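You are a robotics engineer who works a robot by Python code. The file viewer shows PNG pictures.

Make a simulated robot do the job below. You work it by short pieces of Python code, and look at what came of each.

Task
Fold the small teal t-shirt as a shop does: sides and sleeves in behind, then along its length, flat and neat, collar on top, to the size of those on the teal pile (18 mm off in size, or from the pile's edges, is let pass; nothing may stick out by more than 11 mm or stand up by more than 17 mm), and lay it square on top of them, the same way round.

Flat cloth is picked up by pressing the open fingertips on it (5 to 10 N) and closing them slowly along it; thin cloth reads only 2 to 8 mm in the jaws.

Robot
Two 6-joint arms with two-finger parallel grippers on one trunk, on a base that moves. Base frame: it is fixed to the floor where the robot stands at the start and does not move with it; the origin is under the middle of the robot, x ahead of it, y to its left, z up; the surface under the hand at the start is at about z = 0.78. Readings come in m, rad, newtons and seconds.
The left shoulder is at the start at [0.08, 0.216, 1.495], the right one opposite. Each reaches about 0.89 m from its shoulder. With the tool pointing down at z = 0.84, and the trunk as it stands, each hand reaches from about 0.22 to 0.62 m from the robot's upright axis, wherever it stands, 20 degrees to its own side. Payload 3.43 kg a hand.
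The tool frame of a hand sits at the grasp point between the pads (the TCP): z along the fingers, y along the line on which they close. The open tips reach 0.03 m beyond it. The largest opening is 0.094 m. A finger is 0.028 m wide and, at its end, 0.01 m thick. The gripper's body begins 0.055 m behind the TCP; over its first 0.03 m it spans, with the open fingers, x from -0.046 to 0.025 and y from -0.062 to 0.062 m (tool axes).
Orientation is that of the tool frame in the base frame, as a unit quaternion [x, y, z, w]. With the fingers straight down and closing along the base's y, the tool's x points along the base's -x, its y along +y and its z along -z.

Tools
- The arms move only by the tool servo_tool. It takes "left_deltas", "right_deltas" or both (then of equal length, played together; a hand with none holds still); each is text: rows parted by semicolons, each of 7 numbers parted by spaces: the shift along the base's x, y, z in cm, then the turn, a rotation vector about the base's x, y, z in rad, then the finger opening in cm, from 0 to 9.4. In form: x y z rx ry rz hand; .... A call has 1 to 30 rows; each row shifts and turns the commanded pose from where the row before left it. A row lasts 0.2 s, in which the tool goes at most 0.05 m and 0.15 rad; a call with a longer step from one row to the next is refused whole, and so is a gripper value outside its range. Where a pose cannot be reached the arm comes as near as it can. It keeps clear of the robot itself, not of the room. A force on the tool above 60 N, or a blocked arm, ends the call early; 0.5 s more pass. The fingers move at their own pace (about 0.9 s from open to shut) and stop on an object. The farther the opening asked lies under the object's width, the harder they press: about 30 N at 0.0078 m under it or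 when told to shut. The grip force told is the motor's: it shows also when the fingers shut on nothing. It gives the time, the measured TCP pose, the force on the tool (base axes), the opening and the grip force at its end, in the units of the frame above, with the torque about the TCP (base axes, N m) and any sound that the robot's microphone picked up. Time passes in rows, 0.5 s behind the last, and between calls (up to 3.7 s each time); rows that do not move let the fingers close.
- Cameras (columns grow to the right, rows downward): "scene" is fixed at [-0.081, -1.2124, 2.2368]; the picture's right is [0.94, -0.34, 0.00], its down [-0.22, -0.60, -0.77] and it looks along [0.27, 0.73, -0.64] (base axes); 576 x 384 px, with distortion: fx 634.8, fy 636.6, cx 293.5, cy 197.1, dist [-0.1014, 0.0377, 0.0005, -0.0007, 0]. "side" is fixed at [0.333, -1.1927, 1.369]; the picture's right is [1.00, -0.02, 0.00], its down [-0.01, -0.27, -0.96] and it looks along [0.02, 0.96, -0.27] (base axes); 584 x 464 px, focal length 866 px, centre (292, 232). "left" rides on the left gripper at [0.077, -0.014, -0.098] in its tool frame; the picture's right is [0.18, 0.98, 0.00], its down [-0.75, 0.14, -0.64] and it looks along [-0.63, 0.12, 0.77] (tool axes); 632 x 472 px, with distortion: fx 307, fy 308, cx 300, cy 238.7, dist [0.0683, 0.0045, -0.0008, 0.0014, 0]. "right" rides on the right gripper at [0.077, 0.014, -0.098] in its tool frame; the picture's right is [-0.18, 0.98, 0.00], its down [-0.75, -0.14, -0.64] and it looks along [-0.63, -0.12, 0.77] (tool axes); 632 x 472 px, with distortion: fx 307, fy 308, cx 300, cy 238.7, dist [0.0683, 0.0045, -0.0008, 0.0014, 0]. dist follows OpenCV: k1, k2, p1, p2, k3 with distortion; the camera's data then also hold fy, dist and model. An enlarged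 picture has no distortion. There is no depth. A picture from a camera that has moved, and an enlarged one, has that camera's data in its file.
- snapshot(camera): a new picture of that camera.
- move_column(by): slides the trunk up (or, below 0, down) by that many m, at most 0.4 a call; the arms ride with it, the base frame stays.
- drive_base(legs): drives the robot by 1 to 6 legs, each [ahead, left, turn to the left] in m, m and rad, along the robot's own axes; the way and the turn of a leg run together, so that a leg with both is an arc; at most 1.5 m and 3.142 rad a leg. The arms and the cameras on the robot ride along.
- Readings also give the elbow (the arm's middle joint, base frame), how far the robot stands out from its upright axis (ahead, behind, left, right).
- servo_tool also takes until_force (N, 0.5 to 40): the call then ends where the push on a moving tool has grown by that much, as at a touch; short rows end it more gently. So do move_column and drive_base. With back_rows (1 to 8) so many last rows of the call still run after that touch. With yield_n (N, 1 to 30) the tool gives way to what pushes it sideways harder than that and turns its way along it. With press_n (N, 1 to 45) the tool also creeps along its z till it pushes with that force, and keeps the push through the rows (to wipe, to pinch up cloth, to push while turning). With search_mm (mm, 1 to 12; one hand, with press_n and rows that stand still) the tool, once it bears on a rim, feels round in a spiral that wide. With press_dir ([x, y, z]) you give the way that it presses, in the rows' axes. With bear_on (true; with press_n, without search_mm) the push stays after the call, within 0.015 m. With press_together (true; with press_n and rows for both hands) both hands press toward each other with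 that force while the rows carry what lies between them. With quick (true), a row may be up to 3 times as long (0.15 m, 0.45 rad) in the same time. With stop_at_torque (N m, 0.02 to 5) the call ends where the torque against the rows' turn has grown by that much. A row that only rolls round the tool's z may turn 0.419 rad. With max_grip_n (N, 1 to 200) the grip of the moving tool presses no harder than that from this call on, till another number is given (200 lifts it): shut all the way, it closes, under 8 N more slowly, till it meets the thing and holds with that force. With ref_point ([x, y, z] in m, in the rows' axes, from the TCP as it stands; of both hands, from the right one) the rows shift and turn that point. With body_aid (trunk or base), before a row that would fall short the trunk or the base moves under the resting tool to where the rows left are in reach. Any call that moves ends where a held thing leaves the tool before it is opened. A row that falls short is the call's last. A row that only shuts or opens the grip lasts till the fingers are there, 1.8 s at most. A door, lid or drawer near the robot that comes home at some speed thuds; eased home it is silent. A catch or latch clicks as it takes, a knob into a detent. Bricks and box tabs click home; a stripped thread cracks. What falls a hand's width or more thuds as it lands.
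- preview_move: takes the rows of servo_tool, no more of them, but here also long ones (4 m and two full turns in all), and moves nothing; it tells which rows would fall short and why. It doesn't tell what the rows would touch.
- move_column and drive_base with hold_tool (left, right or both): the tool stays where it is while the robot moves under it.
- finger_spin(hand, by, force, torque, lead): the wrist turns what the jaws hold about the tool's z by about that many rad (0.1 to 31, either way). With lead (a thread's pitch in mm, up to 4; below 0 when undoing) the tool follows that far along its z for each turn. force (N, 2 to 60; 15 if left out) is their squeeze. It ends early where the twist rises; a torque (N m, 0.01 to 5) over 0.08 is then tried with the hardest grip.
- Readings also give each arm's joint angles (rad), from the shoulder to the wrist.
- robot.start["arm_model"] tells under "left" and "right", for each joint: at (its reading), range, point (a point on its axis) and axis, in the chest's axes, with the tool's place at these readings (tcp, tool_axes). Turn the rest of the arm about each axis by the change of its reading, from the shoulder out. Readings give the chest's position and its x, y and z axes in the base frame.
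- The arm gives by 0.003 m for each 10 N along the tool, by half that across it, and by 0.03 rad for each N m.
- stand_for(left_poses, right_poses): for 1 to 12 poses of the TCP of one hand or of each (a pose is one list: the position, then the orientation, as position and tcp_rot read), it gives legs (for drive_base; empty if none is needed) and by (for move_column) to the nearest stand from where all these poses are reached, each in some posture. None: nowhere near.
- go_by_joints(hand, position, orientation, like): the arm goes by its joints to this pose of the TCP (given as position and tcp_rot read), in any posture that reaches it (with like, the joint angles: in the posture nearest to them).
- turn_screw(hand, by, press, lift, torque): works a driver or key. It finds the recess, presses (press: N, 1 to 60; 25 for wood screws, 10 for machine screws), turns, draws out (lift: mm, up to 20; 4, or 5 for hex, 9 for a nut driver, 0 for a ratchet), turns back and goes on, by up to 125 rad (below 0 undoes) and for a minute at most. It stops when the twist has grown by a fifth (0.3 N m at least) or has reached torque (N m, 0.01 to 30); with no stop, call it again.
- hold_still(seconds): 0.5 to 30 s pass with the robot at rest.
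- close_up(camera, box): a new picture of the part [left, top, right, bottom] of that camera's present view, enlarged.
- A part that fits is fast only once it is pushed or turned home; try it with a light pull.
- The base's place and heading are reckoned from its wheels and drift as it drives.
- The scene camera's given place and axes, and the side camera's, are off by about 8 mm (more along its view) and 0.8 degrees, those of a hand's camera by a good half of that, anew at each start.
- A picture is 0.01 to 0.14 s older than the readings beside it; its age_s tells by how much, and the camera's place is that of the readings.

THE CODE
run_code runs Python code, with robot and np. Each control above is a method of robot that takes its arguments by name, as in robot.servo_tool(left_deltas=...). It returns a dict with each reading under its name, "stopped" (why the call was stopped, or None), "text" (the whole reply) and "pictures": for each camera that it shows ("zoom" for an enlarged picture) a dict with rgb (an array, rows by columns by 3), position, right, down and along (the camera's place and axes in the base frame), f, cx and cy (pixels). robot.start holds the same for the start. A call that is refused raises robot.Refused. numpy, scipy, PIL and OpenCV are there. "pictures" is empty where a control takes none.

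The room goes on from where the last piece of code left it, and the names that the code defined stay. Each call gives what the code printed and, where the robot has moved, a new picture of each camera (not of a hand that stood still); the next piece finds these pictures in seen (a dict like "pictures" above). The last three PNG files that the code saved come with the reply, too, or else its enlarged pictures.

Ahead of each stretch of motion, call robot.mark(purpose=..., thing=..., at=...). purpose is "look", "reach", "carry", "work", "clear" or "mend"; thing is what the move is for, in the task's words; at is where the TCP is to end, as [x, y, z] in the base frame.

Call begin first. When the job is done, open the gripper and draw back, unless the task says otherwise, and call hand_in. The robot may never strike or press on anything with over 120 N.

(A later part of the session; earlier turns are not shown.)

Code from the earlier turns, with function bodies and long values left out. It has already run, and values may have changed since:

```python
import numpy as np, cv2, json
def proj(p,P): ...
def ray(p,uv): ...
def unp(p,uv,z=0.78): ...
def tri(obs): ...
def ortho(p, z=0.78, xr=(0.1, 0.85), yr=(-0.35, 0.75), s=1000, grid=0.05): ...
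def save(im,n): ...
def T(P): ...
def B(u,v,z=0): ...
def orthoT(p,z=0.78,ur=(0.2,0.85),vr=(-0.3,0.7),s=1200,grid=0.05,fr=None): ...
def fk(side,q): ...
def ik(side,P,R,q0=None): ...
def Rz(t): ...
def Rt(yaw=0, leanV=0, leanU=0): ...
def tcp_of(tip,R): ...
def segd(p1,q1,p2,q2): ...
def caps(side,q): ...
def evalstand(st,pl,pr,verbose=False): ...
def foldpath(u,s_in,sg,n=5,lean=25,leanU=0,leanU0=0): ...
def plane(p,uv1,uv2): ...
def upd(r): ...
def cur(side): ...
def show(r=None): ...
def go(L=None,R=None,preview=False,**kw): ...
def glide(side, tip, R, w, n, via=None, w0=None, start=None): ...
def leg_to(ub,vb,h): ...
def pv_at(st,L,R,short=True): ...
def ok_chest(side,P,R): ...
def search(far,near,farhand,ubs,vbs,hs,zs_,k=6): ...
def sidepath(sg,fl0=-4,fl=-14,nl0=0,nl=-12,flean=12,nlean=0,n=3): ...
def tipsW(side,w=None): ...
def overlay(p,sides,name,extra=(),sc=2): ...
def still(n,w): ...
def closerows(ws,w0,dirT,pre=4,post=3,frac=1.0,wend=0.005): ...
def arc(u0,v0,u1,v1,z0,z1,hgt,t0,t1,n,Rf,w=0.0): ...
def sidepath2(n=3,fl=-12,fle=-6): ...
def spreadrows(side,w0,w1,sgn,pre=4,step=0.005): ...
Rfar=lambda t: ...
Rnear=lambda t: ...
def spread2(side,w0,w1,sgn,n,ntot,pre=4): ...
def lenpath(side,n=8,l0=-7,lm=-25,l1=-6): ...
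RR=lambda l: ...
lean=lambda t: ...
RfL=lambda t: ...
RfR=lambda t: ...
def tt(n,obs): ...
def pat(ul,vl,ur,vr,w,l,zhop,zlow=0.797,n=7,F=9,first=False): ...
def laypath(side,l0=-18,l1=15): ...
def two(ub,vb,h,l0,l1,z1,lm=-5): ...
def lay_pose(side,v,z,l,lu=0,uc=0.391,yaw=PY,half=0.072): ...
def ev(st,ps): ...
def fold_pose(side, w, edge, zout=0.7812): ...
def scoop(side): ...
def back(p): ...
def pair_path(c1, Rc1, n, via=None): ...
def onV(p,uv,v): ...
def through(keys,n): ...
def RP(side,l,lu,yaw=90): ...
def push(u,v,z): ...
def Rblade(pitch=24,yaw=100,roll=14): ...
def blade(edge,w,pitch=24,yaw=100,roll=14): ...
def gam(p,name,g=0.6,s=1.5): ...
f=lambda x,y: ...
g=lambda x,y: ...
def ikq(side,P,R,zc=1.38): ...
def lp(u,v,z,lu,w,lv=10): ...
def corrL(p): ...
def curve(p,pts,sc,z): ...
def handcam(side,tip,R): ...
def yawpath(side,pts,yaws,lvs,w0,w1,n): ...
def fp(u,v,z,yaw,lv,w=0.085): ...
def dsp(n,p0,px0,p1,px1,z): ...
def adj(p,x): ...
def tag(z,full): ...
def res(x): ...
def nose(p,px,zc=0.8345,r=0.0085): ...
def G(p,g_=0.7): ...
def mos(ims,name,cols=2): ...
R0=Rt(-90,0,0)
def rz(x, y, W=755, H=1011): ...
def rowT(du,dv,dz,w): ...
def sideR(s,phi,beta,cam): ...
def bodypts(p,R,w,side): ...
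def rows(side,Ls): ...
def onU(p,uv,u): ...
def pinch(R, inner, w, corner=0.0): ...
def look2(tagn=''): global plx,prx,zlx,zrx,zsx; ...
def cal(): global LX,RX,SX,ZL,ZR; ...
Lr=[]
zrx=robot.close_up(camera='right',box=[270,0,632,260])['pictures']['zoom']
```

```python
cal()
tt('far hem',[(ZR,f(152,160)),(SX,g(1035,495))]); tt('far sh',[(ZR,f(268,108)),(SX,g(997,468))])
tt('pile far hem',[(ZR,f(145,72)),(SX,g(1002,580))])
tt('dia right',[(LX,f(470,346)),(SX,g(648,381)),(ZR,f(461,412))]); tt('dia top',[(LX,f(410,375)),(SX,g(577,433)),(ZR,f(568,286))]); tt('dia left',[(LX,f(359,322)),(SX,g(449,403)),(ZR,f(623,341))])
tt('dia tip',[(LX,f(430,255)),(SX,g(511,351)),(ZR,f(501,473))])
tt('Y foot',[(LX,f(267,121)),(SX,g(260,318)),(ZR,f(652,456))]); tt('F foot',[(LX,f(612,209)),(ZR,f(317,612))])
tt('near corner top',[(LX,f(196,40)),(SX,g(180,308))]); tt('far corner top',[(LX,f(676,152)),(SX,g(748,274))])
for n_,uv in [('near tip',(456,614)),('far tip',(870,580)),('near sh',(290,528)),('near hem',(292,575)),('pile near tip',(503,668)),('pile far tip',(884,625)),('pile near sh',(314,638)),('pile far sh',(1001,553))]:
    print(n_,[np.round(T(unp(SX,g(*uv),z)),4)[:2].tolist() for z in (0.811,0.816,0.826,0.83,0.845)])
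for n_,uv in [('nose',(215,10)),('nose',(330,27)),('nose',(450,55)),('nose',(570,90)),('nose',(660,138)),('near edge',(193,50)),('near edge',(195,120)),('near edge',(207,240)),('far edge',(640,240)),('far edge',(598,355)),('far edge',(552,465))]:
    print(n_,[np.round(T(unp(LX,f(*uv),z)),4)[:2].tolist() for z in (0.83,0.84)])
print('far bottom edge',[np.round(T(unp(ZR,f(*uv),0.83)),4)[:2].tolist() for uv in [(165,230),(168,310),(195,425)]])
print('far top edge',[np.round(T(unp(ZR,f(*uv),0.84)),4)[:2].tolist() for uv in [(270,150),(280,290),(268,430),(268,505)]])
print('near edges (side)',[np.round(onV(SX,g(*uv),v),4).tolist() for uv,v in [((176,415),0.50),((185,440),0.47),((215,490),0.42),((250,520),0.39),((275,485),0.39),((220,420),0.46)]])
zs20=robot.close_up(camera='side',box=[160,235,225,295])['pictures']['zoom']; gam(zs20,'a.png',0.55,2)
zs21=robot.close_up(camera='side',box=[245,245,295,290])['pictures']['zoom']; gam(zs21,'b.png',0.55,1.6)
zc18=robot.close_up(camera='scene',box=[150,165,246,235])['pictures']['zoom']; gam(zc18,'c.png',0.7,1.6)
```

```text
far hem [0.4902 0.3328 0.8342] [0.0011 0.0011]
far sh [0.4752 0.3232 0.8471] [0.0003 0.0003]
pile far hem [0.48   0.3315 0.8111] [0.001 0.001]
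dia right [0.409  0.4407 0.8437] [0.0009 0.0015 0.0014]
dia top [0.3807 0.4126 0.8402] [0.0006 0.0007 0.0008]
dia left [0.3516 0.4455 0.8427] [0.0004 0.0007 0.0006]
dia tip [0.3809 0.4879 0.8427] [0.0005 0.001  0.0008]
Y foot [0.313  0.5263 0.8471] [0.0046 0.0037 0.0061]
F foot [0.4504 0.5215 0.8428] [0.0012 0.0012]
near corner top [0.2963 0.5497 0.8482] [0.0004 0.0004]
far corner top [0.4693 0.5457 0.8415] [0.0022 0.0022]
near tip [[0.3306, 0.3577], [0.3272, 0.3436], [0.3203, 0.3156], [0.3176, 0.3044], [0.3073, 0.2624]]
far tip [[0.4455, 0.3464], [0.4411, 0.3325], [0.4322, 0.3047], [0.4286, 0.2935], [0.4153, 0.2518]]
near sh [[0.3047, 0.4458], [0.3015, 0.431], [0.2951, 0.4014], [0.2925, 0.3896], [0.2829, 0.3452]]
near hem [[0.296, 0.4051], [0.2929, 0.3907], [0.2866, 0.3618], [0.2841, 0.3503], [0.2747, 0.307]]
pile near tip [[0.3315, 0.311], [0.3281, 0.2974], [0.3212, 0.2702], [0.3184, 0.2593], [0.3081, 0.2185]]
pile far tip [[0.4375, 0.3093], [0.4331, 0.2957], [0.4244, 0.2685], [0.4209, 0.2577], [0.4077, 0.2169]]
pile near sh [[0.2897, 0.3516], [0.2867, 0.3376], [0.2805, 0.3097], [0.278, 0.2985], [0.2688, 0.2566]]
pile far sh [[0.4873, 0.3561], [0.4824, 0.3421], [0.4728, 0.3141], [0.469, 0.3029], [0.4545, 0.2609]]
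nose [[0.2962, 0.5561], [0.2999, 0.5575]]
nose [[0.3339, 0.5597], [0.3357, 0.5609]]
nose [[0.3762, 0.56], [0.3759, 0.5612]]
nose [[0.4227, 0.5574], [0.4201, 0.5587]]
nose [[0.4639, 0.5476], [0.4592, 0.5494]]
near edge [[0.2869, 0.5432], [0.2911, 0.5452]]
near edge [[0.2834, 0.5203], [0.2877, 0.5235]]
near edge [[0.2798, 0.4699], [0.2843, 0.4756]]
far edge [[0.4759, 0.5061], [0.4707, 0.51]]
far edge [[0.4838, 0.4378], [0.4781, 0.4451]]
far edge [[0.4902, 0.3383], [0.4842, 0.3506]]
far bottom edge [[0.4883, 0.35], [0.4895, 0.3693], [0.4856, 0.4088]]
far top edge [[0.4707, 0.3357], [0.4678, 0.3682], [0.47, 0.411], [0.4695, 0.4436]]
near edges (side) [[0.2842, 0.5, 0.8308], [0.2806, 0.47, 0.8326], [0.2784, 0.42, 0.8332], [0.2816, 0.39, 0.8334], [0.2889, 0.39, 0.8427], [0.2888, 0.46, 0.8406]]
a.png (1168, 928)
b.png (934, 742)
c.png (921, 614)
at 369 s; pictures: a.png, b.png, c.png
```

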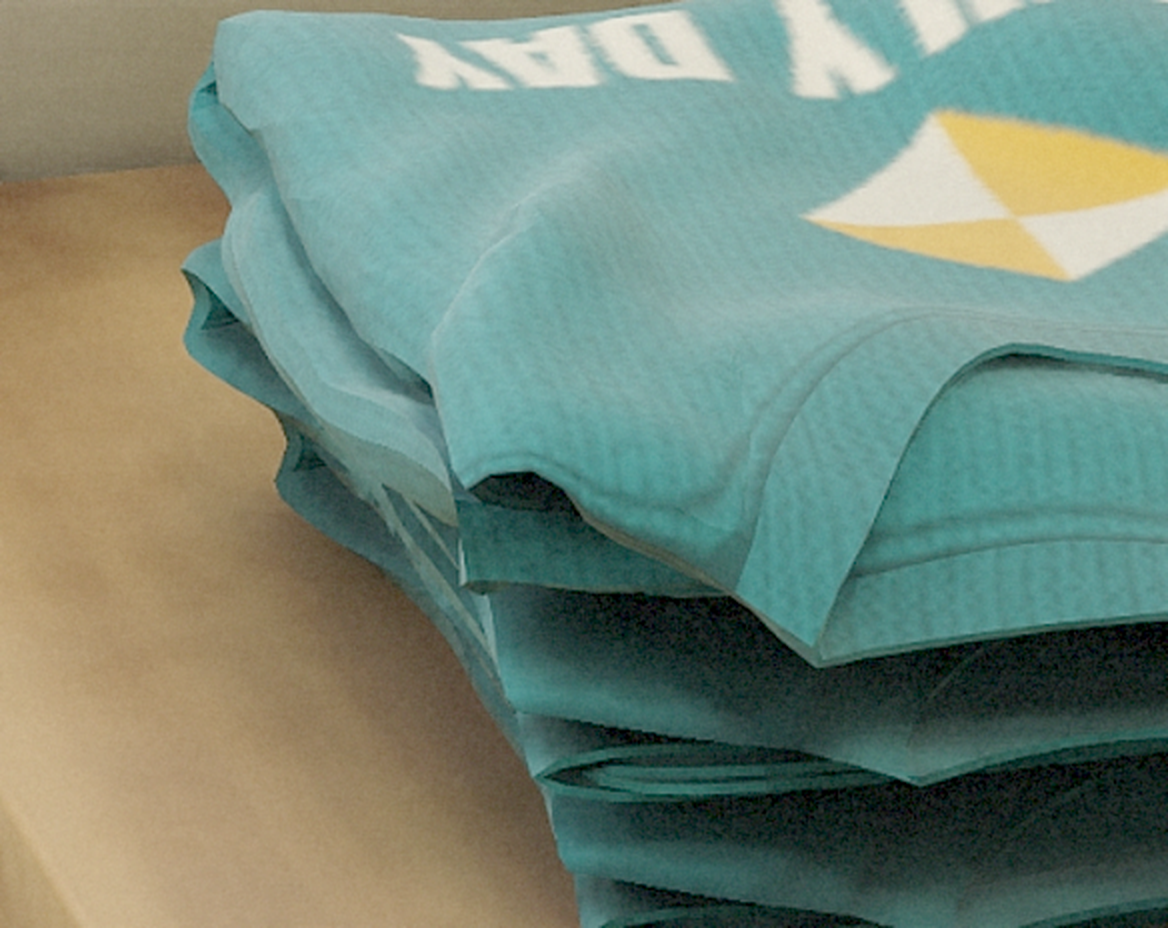

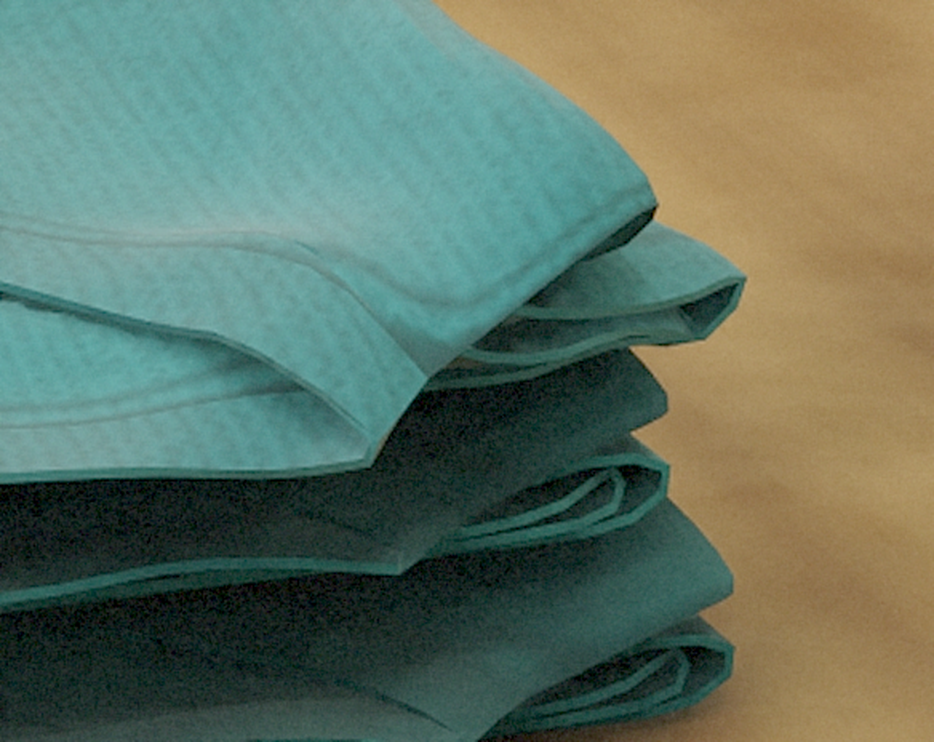

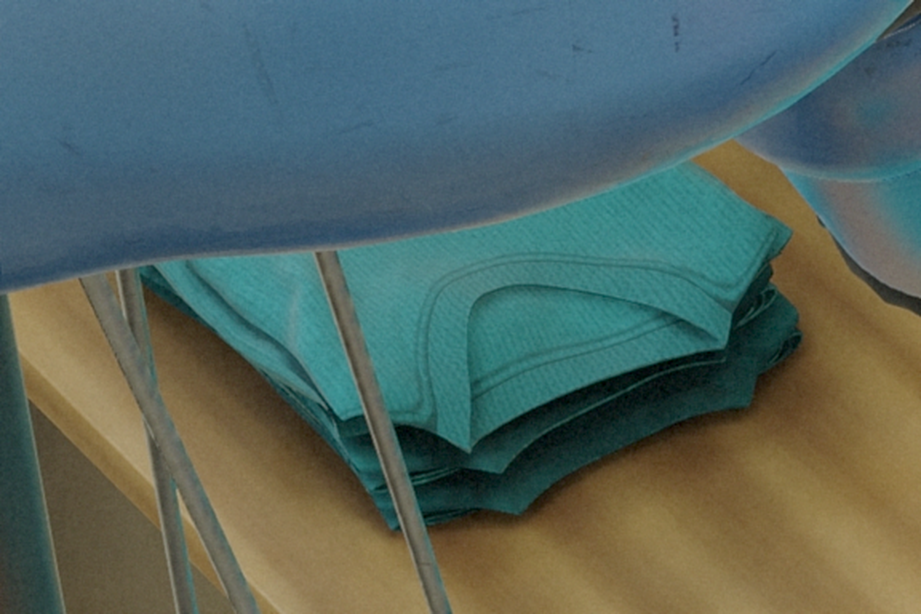

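```python
RT_=sideR(1,30,10,-1)
print(ikq('right',*pinch(RT_,(0.49,0.360,0.832),0.032)[:2]))
robot.mark(purpose='mend',thing='small teal t-shirt',at=list(B(*pinch(RT_,(0.473,0.36,0.831),0.032)[0])))
pR=pinch(RT_,(0.494,0.361,0.846),0.032); tipR=pR[0]+0.03*RT_[:,2]
Rr=glide('right',tipR,RT_,0.032,4,w0=0.0312)
Rr+=[pinch(RT_,p_,0.032) for p_ in [(0.4905,0.361,0.839),(0.488,0.361,0.8345),(0.4845,0.361,0.832),(0.480,0.361,0.831),(0.476,0.361,0.8308),(0.4735,0.361,0.8308)]]
Lr=glide('left',np.array([0.440,0.515,0.878]),R0,0.016,10,w0=0.094)
r_=go(Lr,Rr,preview=True)
if 'short' not in r_['text']:
    r=go(Lr,Rr); look2(); zs21=robot.close_up(camera='side',box=[245,245,295,290])['pictures']['zoom']; gam(zs21,'a.png',0.55,1.6)
```

```text
(array([-0.27,  0.92,  0.  ,  0.22,  0.5 , -1.41, -0.87]), 0.0006)
every row is in reach
stopped: None
left tip [0.4406 0.5158 0.8773] z [ 0.007 -0.003 -1.   ] y [ 1.    -0.001  0.007] F [ 0.   0.6 -0.5] w 0.028 g 0.0
right tip [0.4876 0.3601 0.8226] z [-0.49   0.17  -0.855] y [-0.868 -0.002  0.497] F [ 1.2 -0.2 -0.3] w 0.0312 g 0.0
base [0.0181, 0.0496, 0.852] chest [0.0192, 0.0538, 1.3807] t 371.3
a.png (948, 708)
b.png (948, 708)
c.png (1168, 928)
a.png (934, 742)
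at 371 s; pictures: scene, right, left, side, b.png, c.png, a.png
```

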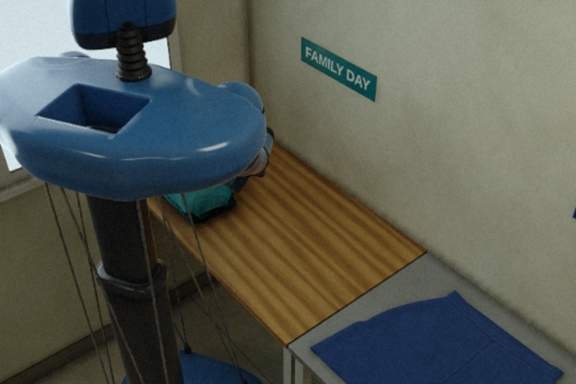

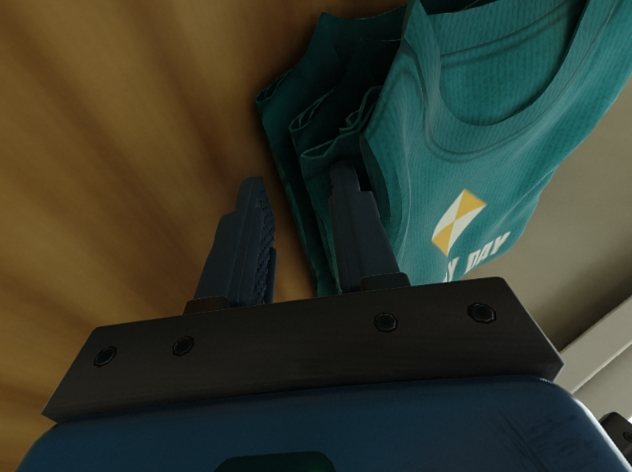

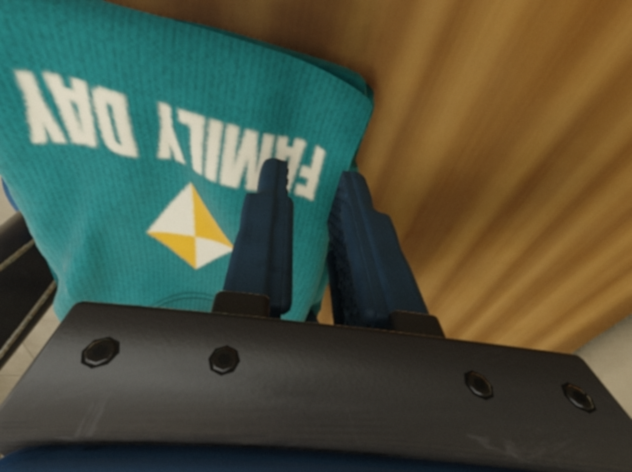

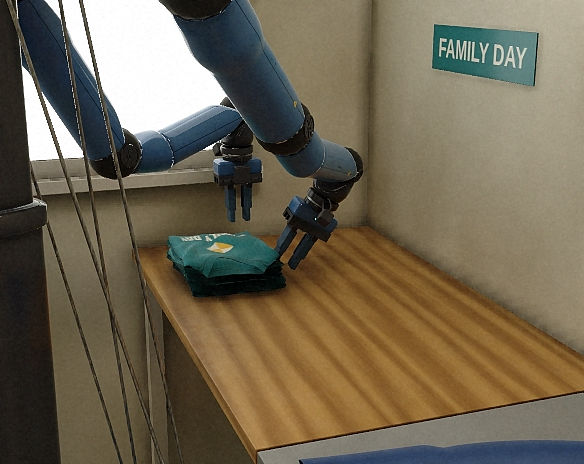

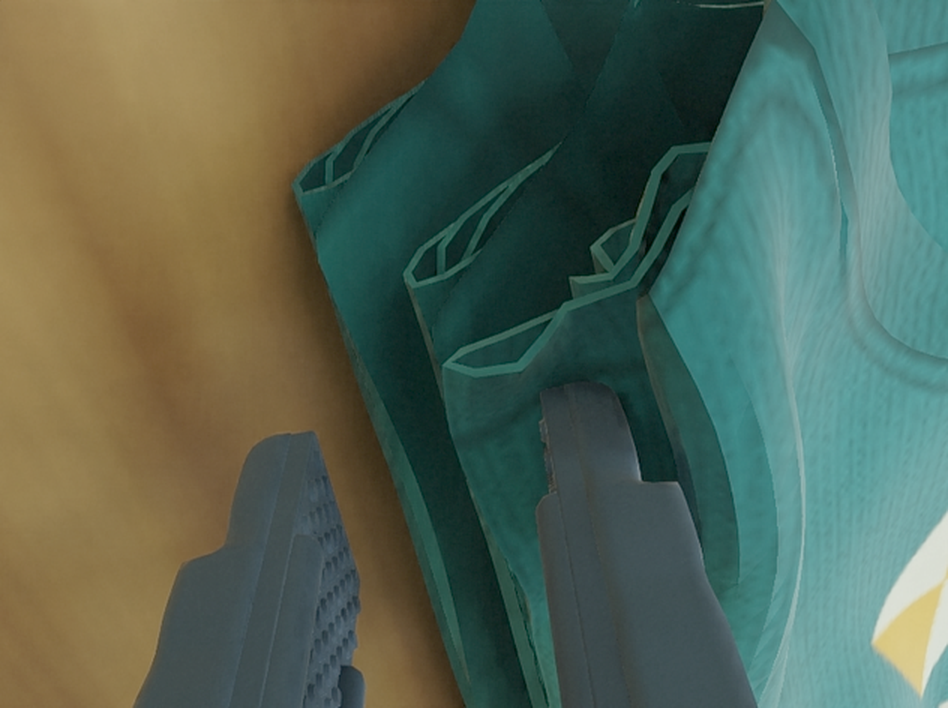

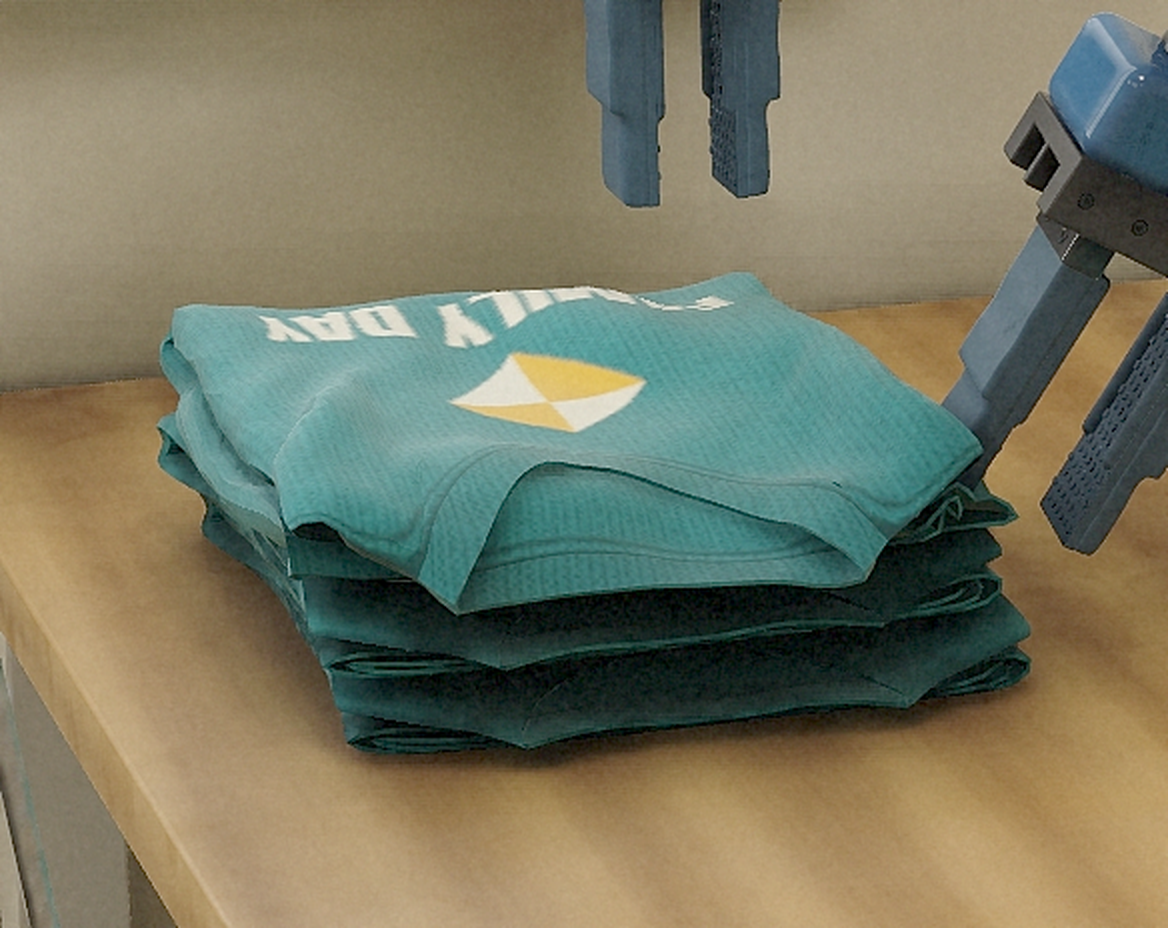

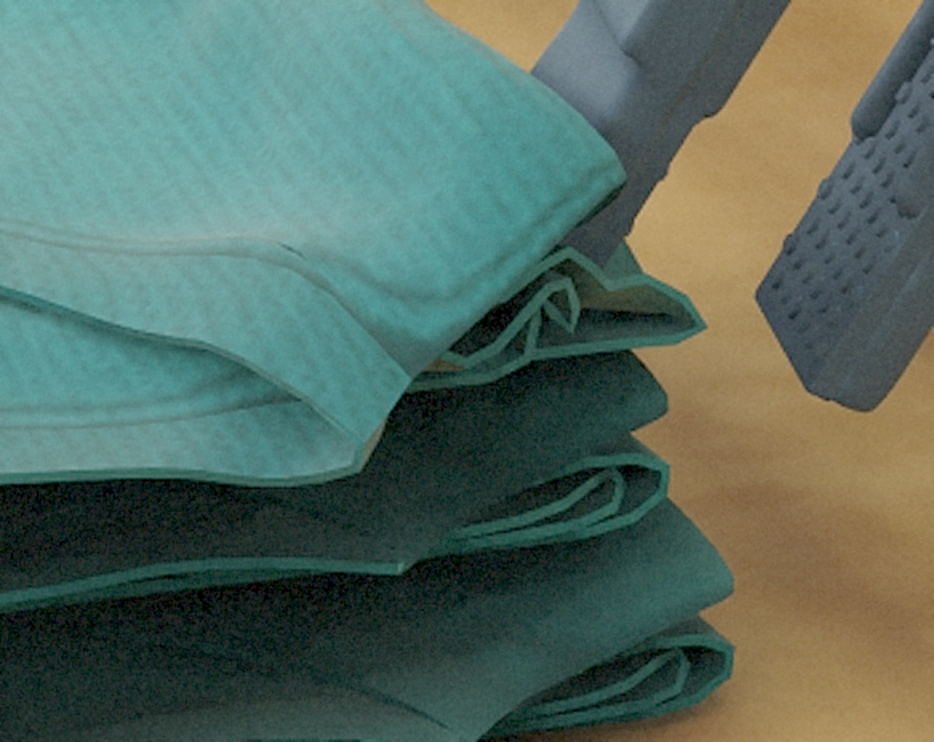

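```python
robot.mark(purpose='mend',thing='small teal t-shirt',at=list(B(0.446,0.531,0.864)))
Rr=[pinch(RT_,p_,0.0312) for p_ in [(0.4735,0.361,0.834),(0.4755,0.361,0.840),(0.483,0.361,0.850),(0.496,0.361,0.863),(0.509,0.359,0.875),(0.517,0.356,0.883),(0.520,0.355,0.886)]]
Rr+=[Rr[-1]]*4
pts=[(0.441,0.515,0.874),(0.442,0.514,0.866),(0.443,0.513,0.857),(0.443,0.513,0.848),(0.443,0.513,0.841),(0.443,0.513,0.836),(0.443,0.514,0.8342),(0.4438,0.518,0.834),(0.4448,0.523,0.834),(0.4456,0.528,0.834),(0.446,0.530,0.834)]
Lr=[(tcp_of(np.array(p_),R0),R0,0.016) for p_ in pts]
r_=go(Lr,Rr,preview=True)
if 'short' not in r_['text']:
    r=go(Lr,Rr); look2(); gam(plx,'a.png',0.8,1.5); zrx=robot.close_up(camera='right',box=[270,0,632,260])['pictures']['zoom']; gam(zrx,'b.png',0.65,1.5)
```

```text
every row is in reach
stopped: None
left tip [0.4457 0.5293 0.8346] z [-0.006 -0.005 -1.   ] y [ 1.    -0.001 -0.006] F [-1.  -1.8  2.3] w 0.016 g 0.1
right tip [0.5332 0.3552 0.8783] z [-0.489  0.175 -0.854] y [-0.867  0.005  0.498] F [-1.1 -0.8  0.4] w 0.0312 g 0.1
base [0.0181, 0.0496, 0.852] chest [0.0191, 0.0535, 1.3807] t 374.1
a.png (948, 708)
b.png (948, 708)
c.png (1168, 928)
a.png (948, 708)
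b.png (948, 708)
at 374 s; pictures: scene, right, left, side, c.png, a.png, b.png
```

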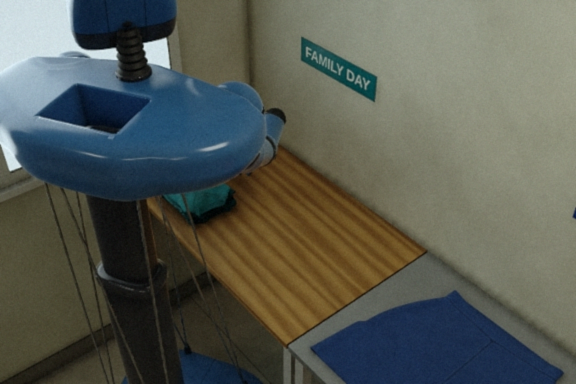

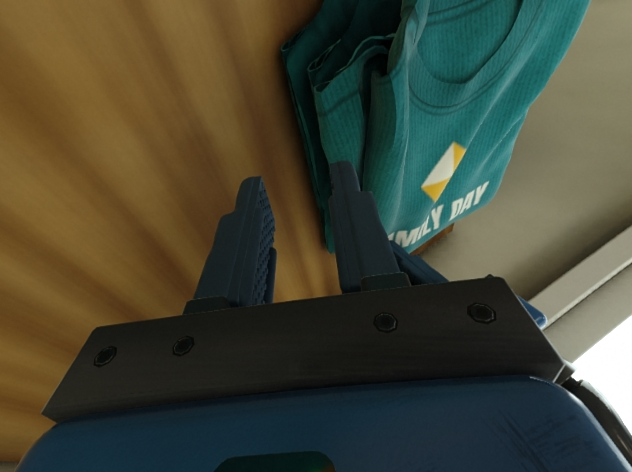

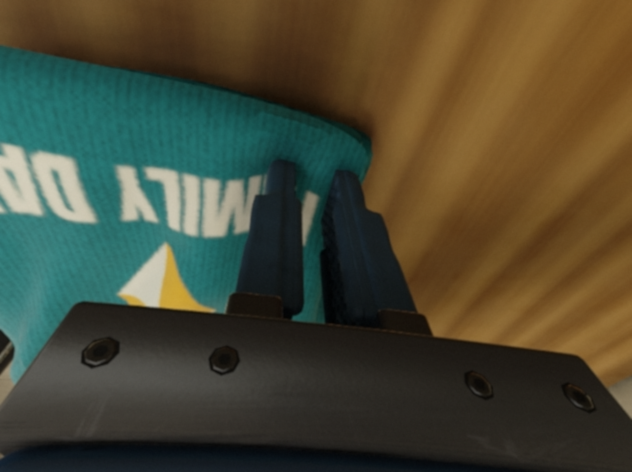

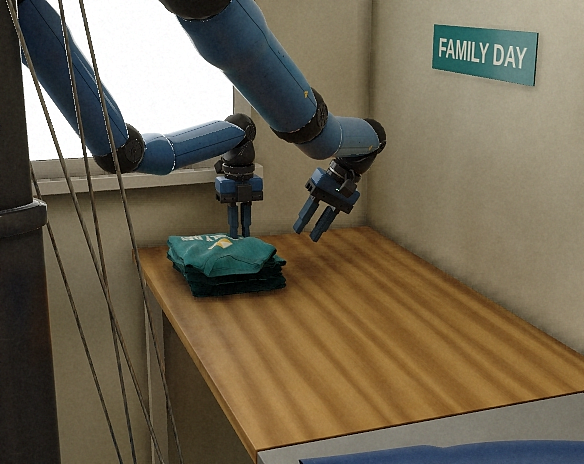

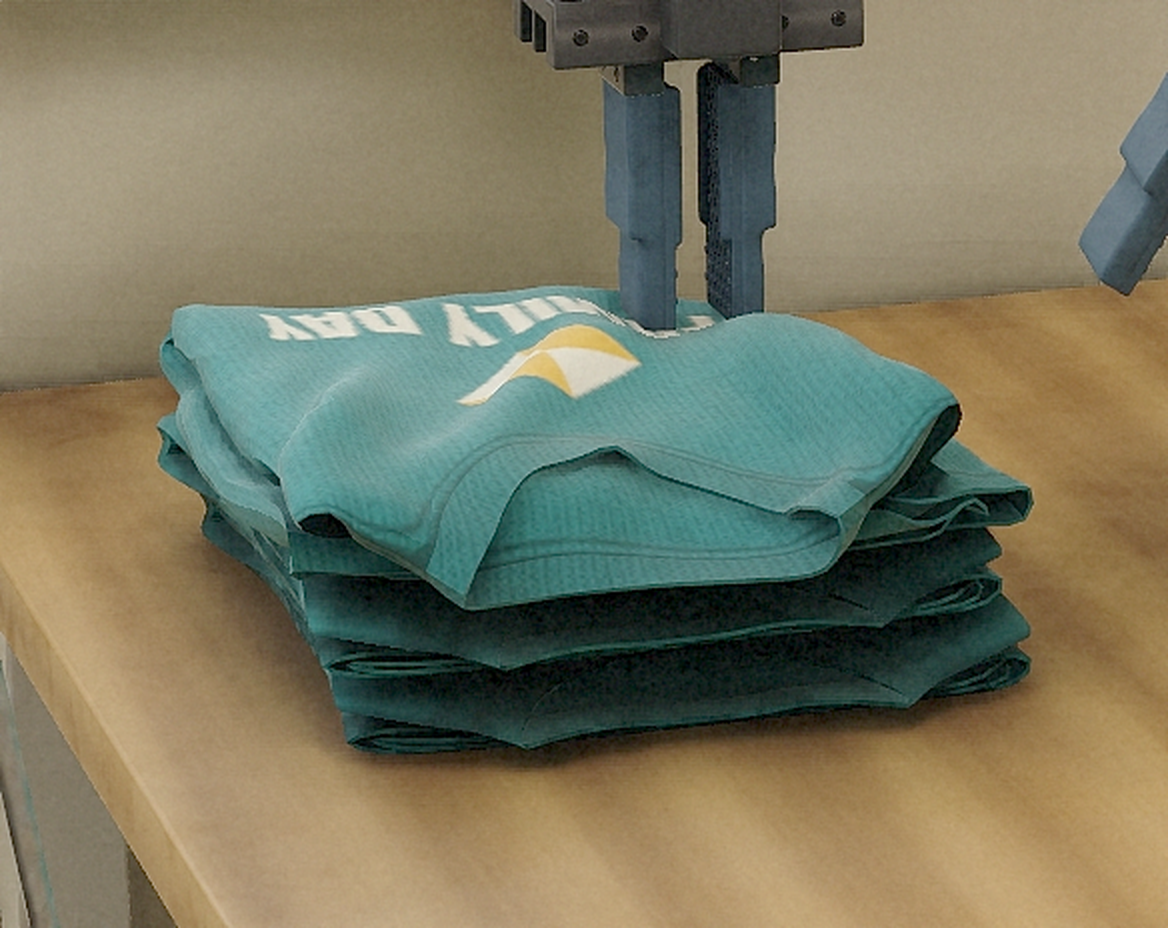

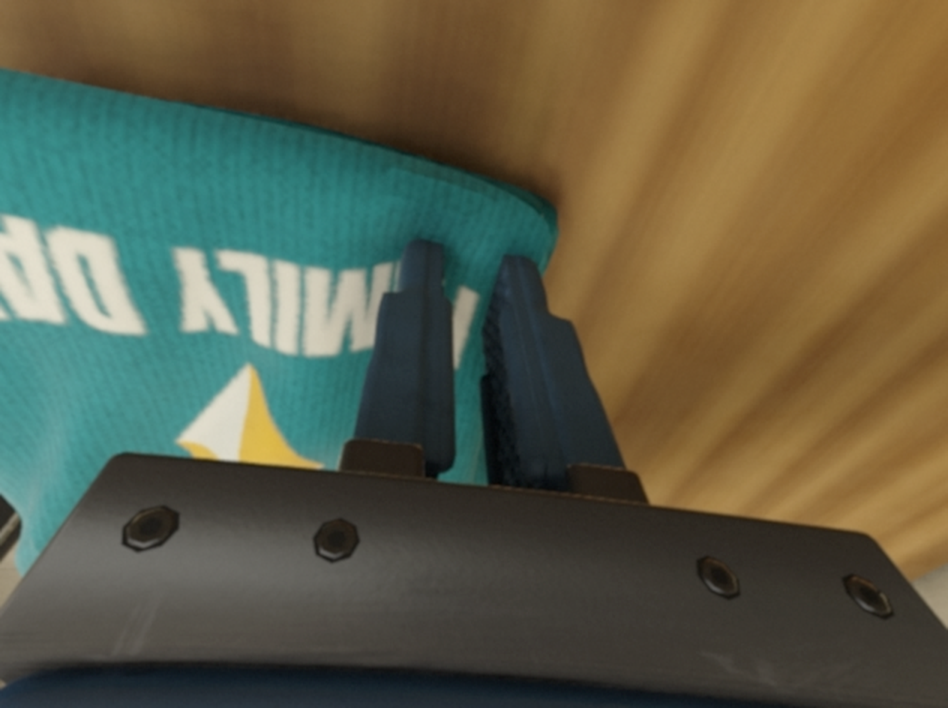

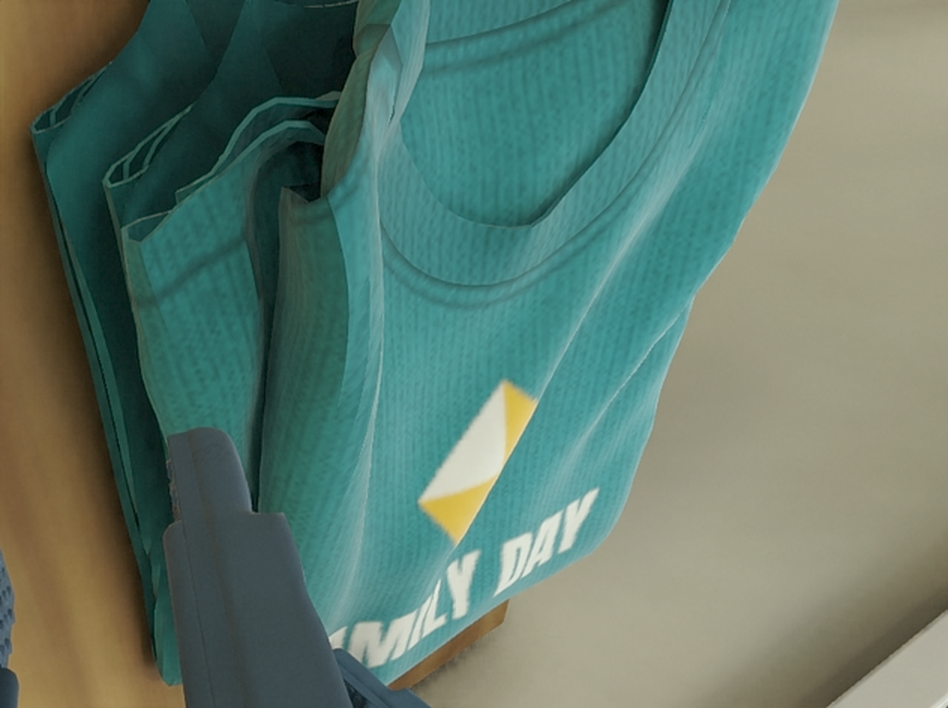

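```python
show()
plx=robot.snapshot(camera='left')['pictures']['left']; prx=robot.snapshot(camera='right')['pictures']['right']
zrx=robot.close_up(camera='right',box=[270,0,632,260])['pictures']['zoom']
zsx=robot.close_up(camera='side',box=[145,205,305,310])['pictures']['zoom']
gam(plx,'a.png',0.6,1.5); gam(zrx,'b.png',0.6,1.5); gam(zsx,'c.png',0.65,2)
```

```text
left tip [0.4457 0.5293 0.8346] z [-0.006 -0.005 -1.   ] y [ 1.    -0.001 -0.006] F [-1.  -1.8  2.3] w 0.016 g 0.1
right tip [0.5332 0.3552 0.8783] z [-0.489  0.175 -0.854] y [-0.867  0.005  0.498] F [-1.1 -0.8  0.4] w 0.0312 g 0.1
base [0.0181, 0.0496, 0.852] chest [0.0191, 0.0535, 1.3807] t 374.1
a.png (948, 708)
b.png (948, 708)
c.png (1168, 928)
at 374 s; pictures: a.png, b.png, c.png
```

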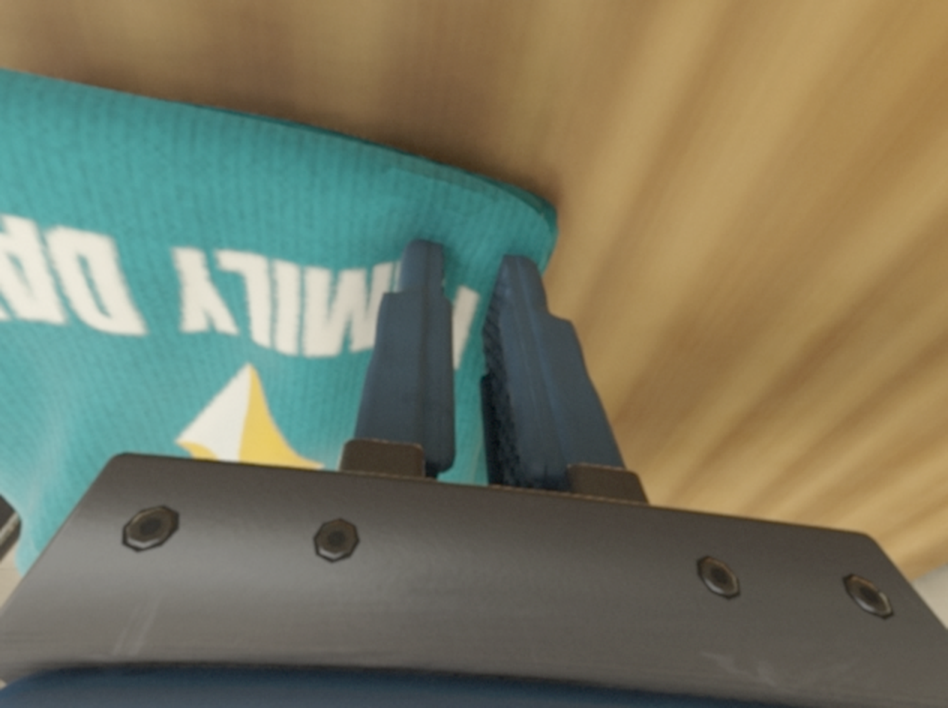

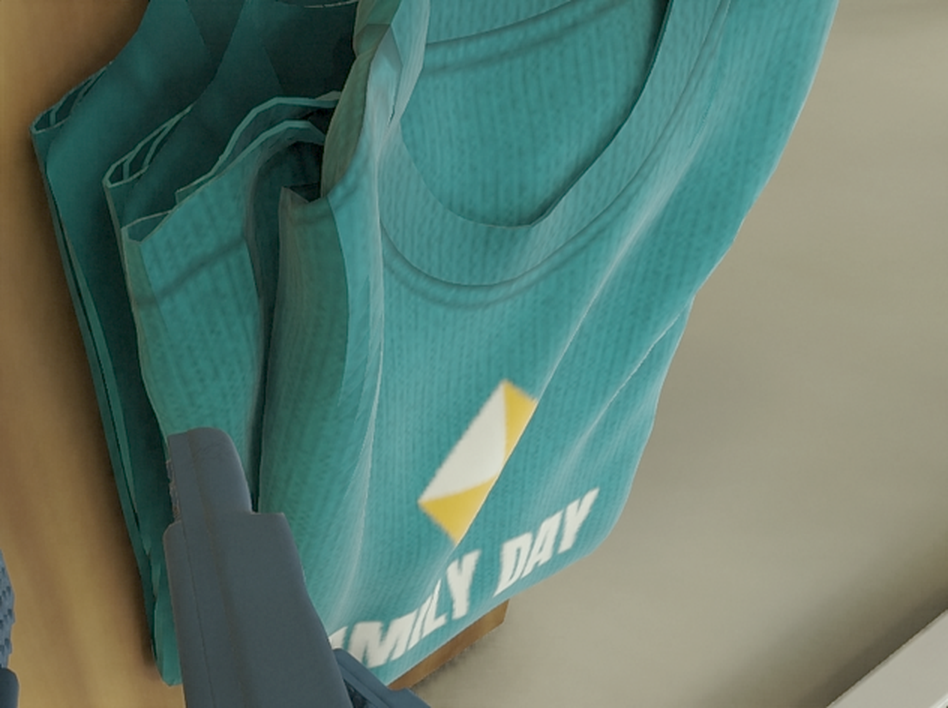

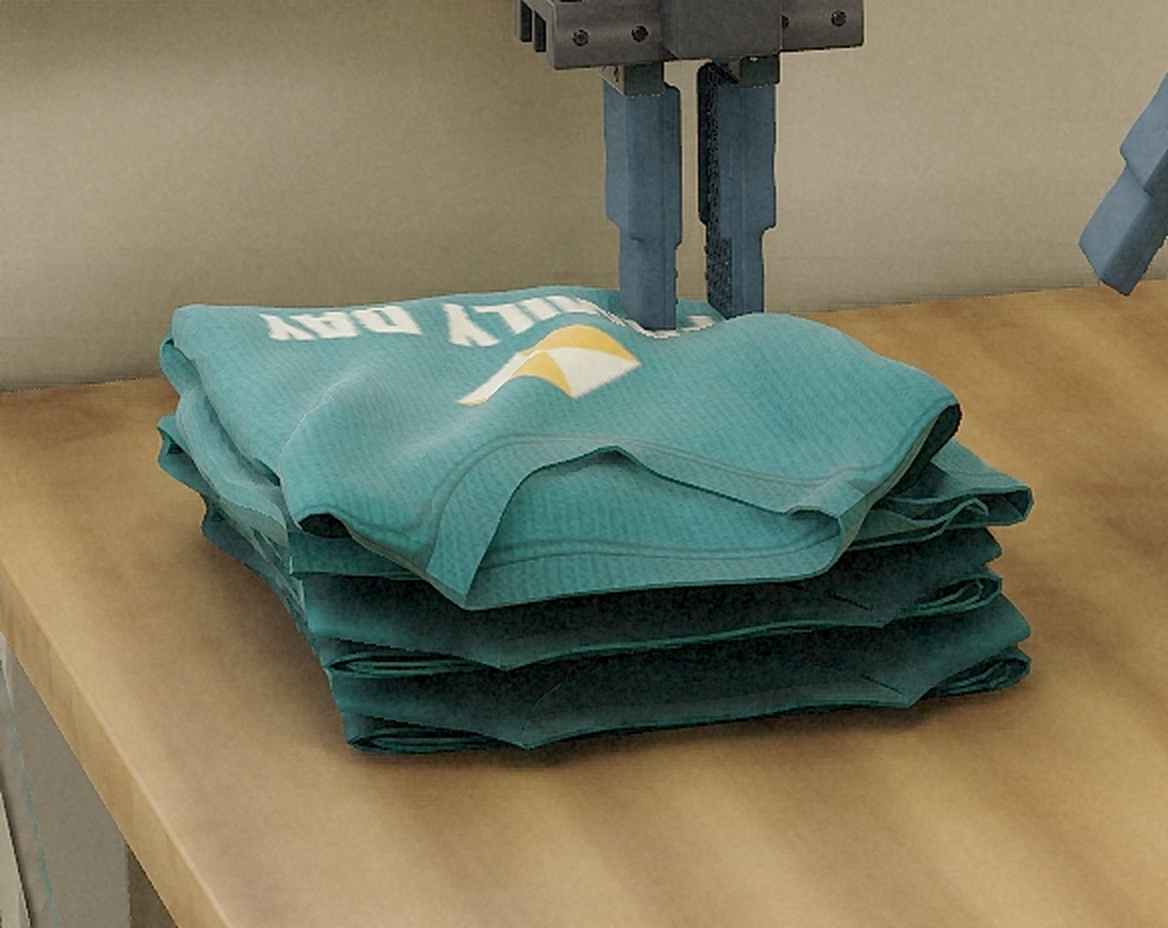

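```python
robot.mark(purpose='clear',thing='teal t-shirt',at=list(B(0.40,0.50,0.94)))
Lp=glide('left',(0.40,0.50,0.91),R0,0.094,8,via=[(0.4457,0.527,0.90)],w0=0.016)
Lp=[(p,R,(0.016 if i<2 else w)) for i,(p,R,w) in enumerate(Lp)]
r=go(Lp,None,preview=True)
if 'short' not in r['text']:
    r=go(Lp,None)
    plx=robot.snapshot(camera='left')['pictures']['left']; prx=robot.snapshot(camera='right')['pictures']['right']
    zrx=robot.close_up(camera='right',box=[270,0,632,260])['pictures']['zoom']
    zsx=robot.close_up(camera='side',box=[145,205,305,310])['pictures']['zoom']
    gam(plx,'a.png',0.6,1.5); gam(zrx,'b.png',0.6,1.5); gam(zsx,'c.png',0.65,2)
```

```text
every row is in reach
stopped: None
left tip [0.3998 0.5001 0.9099] z [ 0.007  0.007 -1.   ] y [ 1.    -0.001  0.007] F [-0.1 -0.3  0.6] w 0.094 g 0.1
right tip [0.533  0.3553 0.8785] z [-0.489  0.175 -0.854] y [-0.867  0.005  0.498] F [-1.  -0.9  0.3] w 0.0312 g 0.0
base [0.0181, 0.0496, 0.852] chest [0.0189, 0.0535, 1.3807] t 376.2
a.png (948, 708)
b.png (948, 708)
c.png (1168, 928)
at 376 s; pictures: scene, left, side, a.png, b.png, c.png
```

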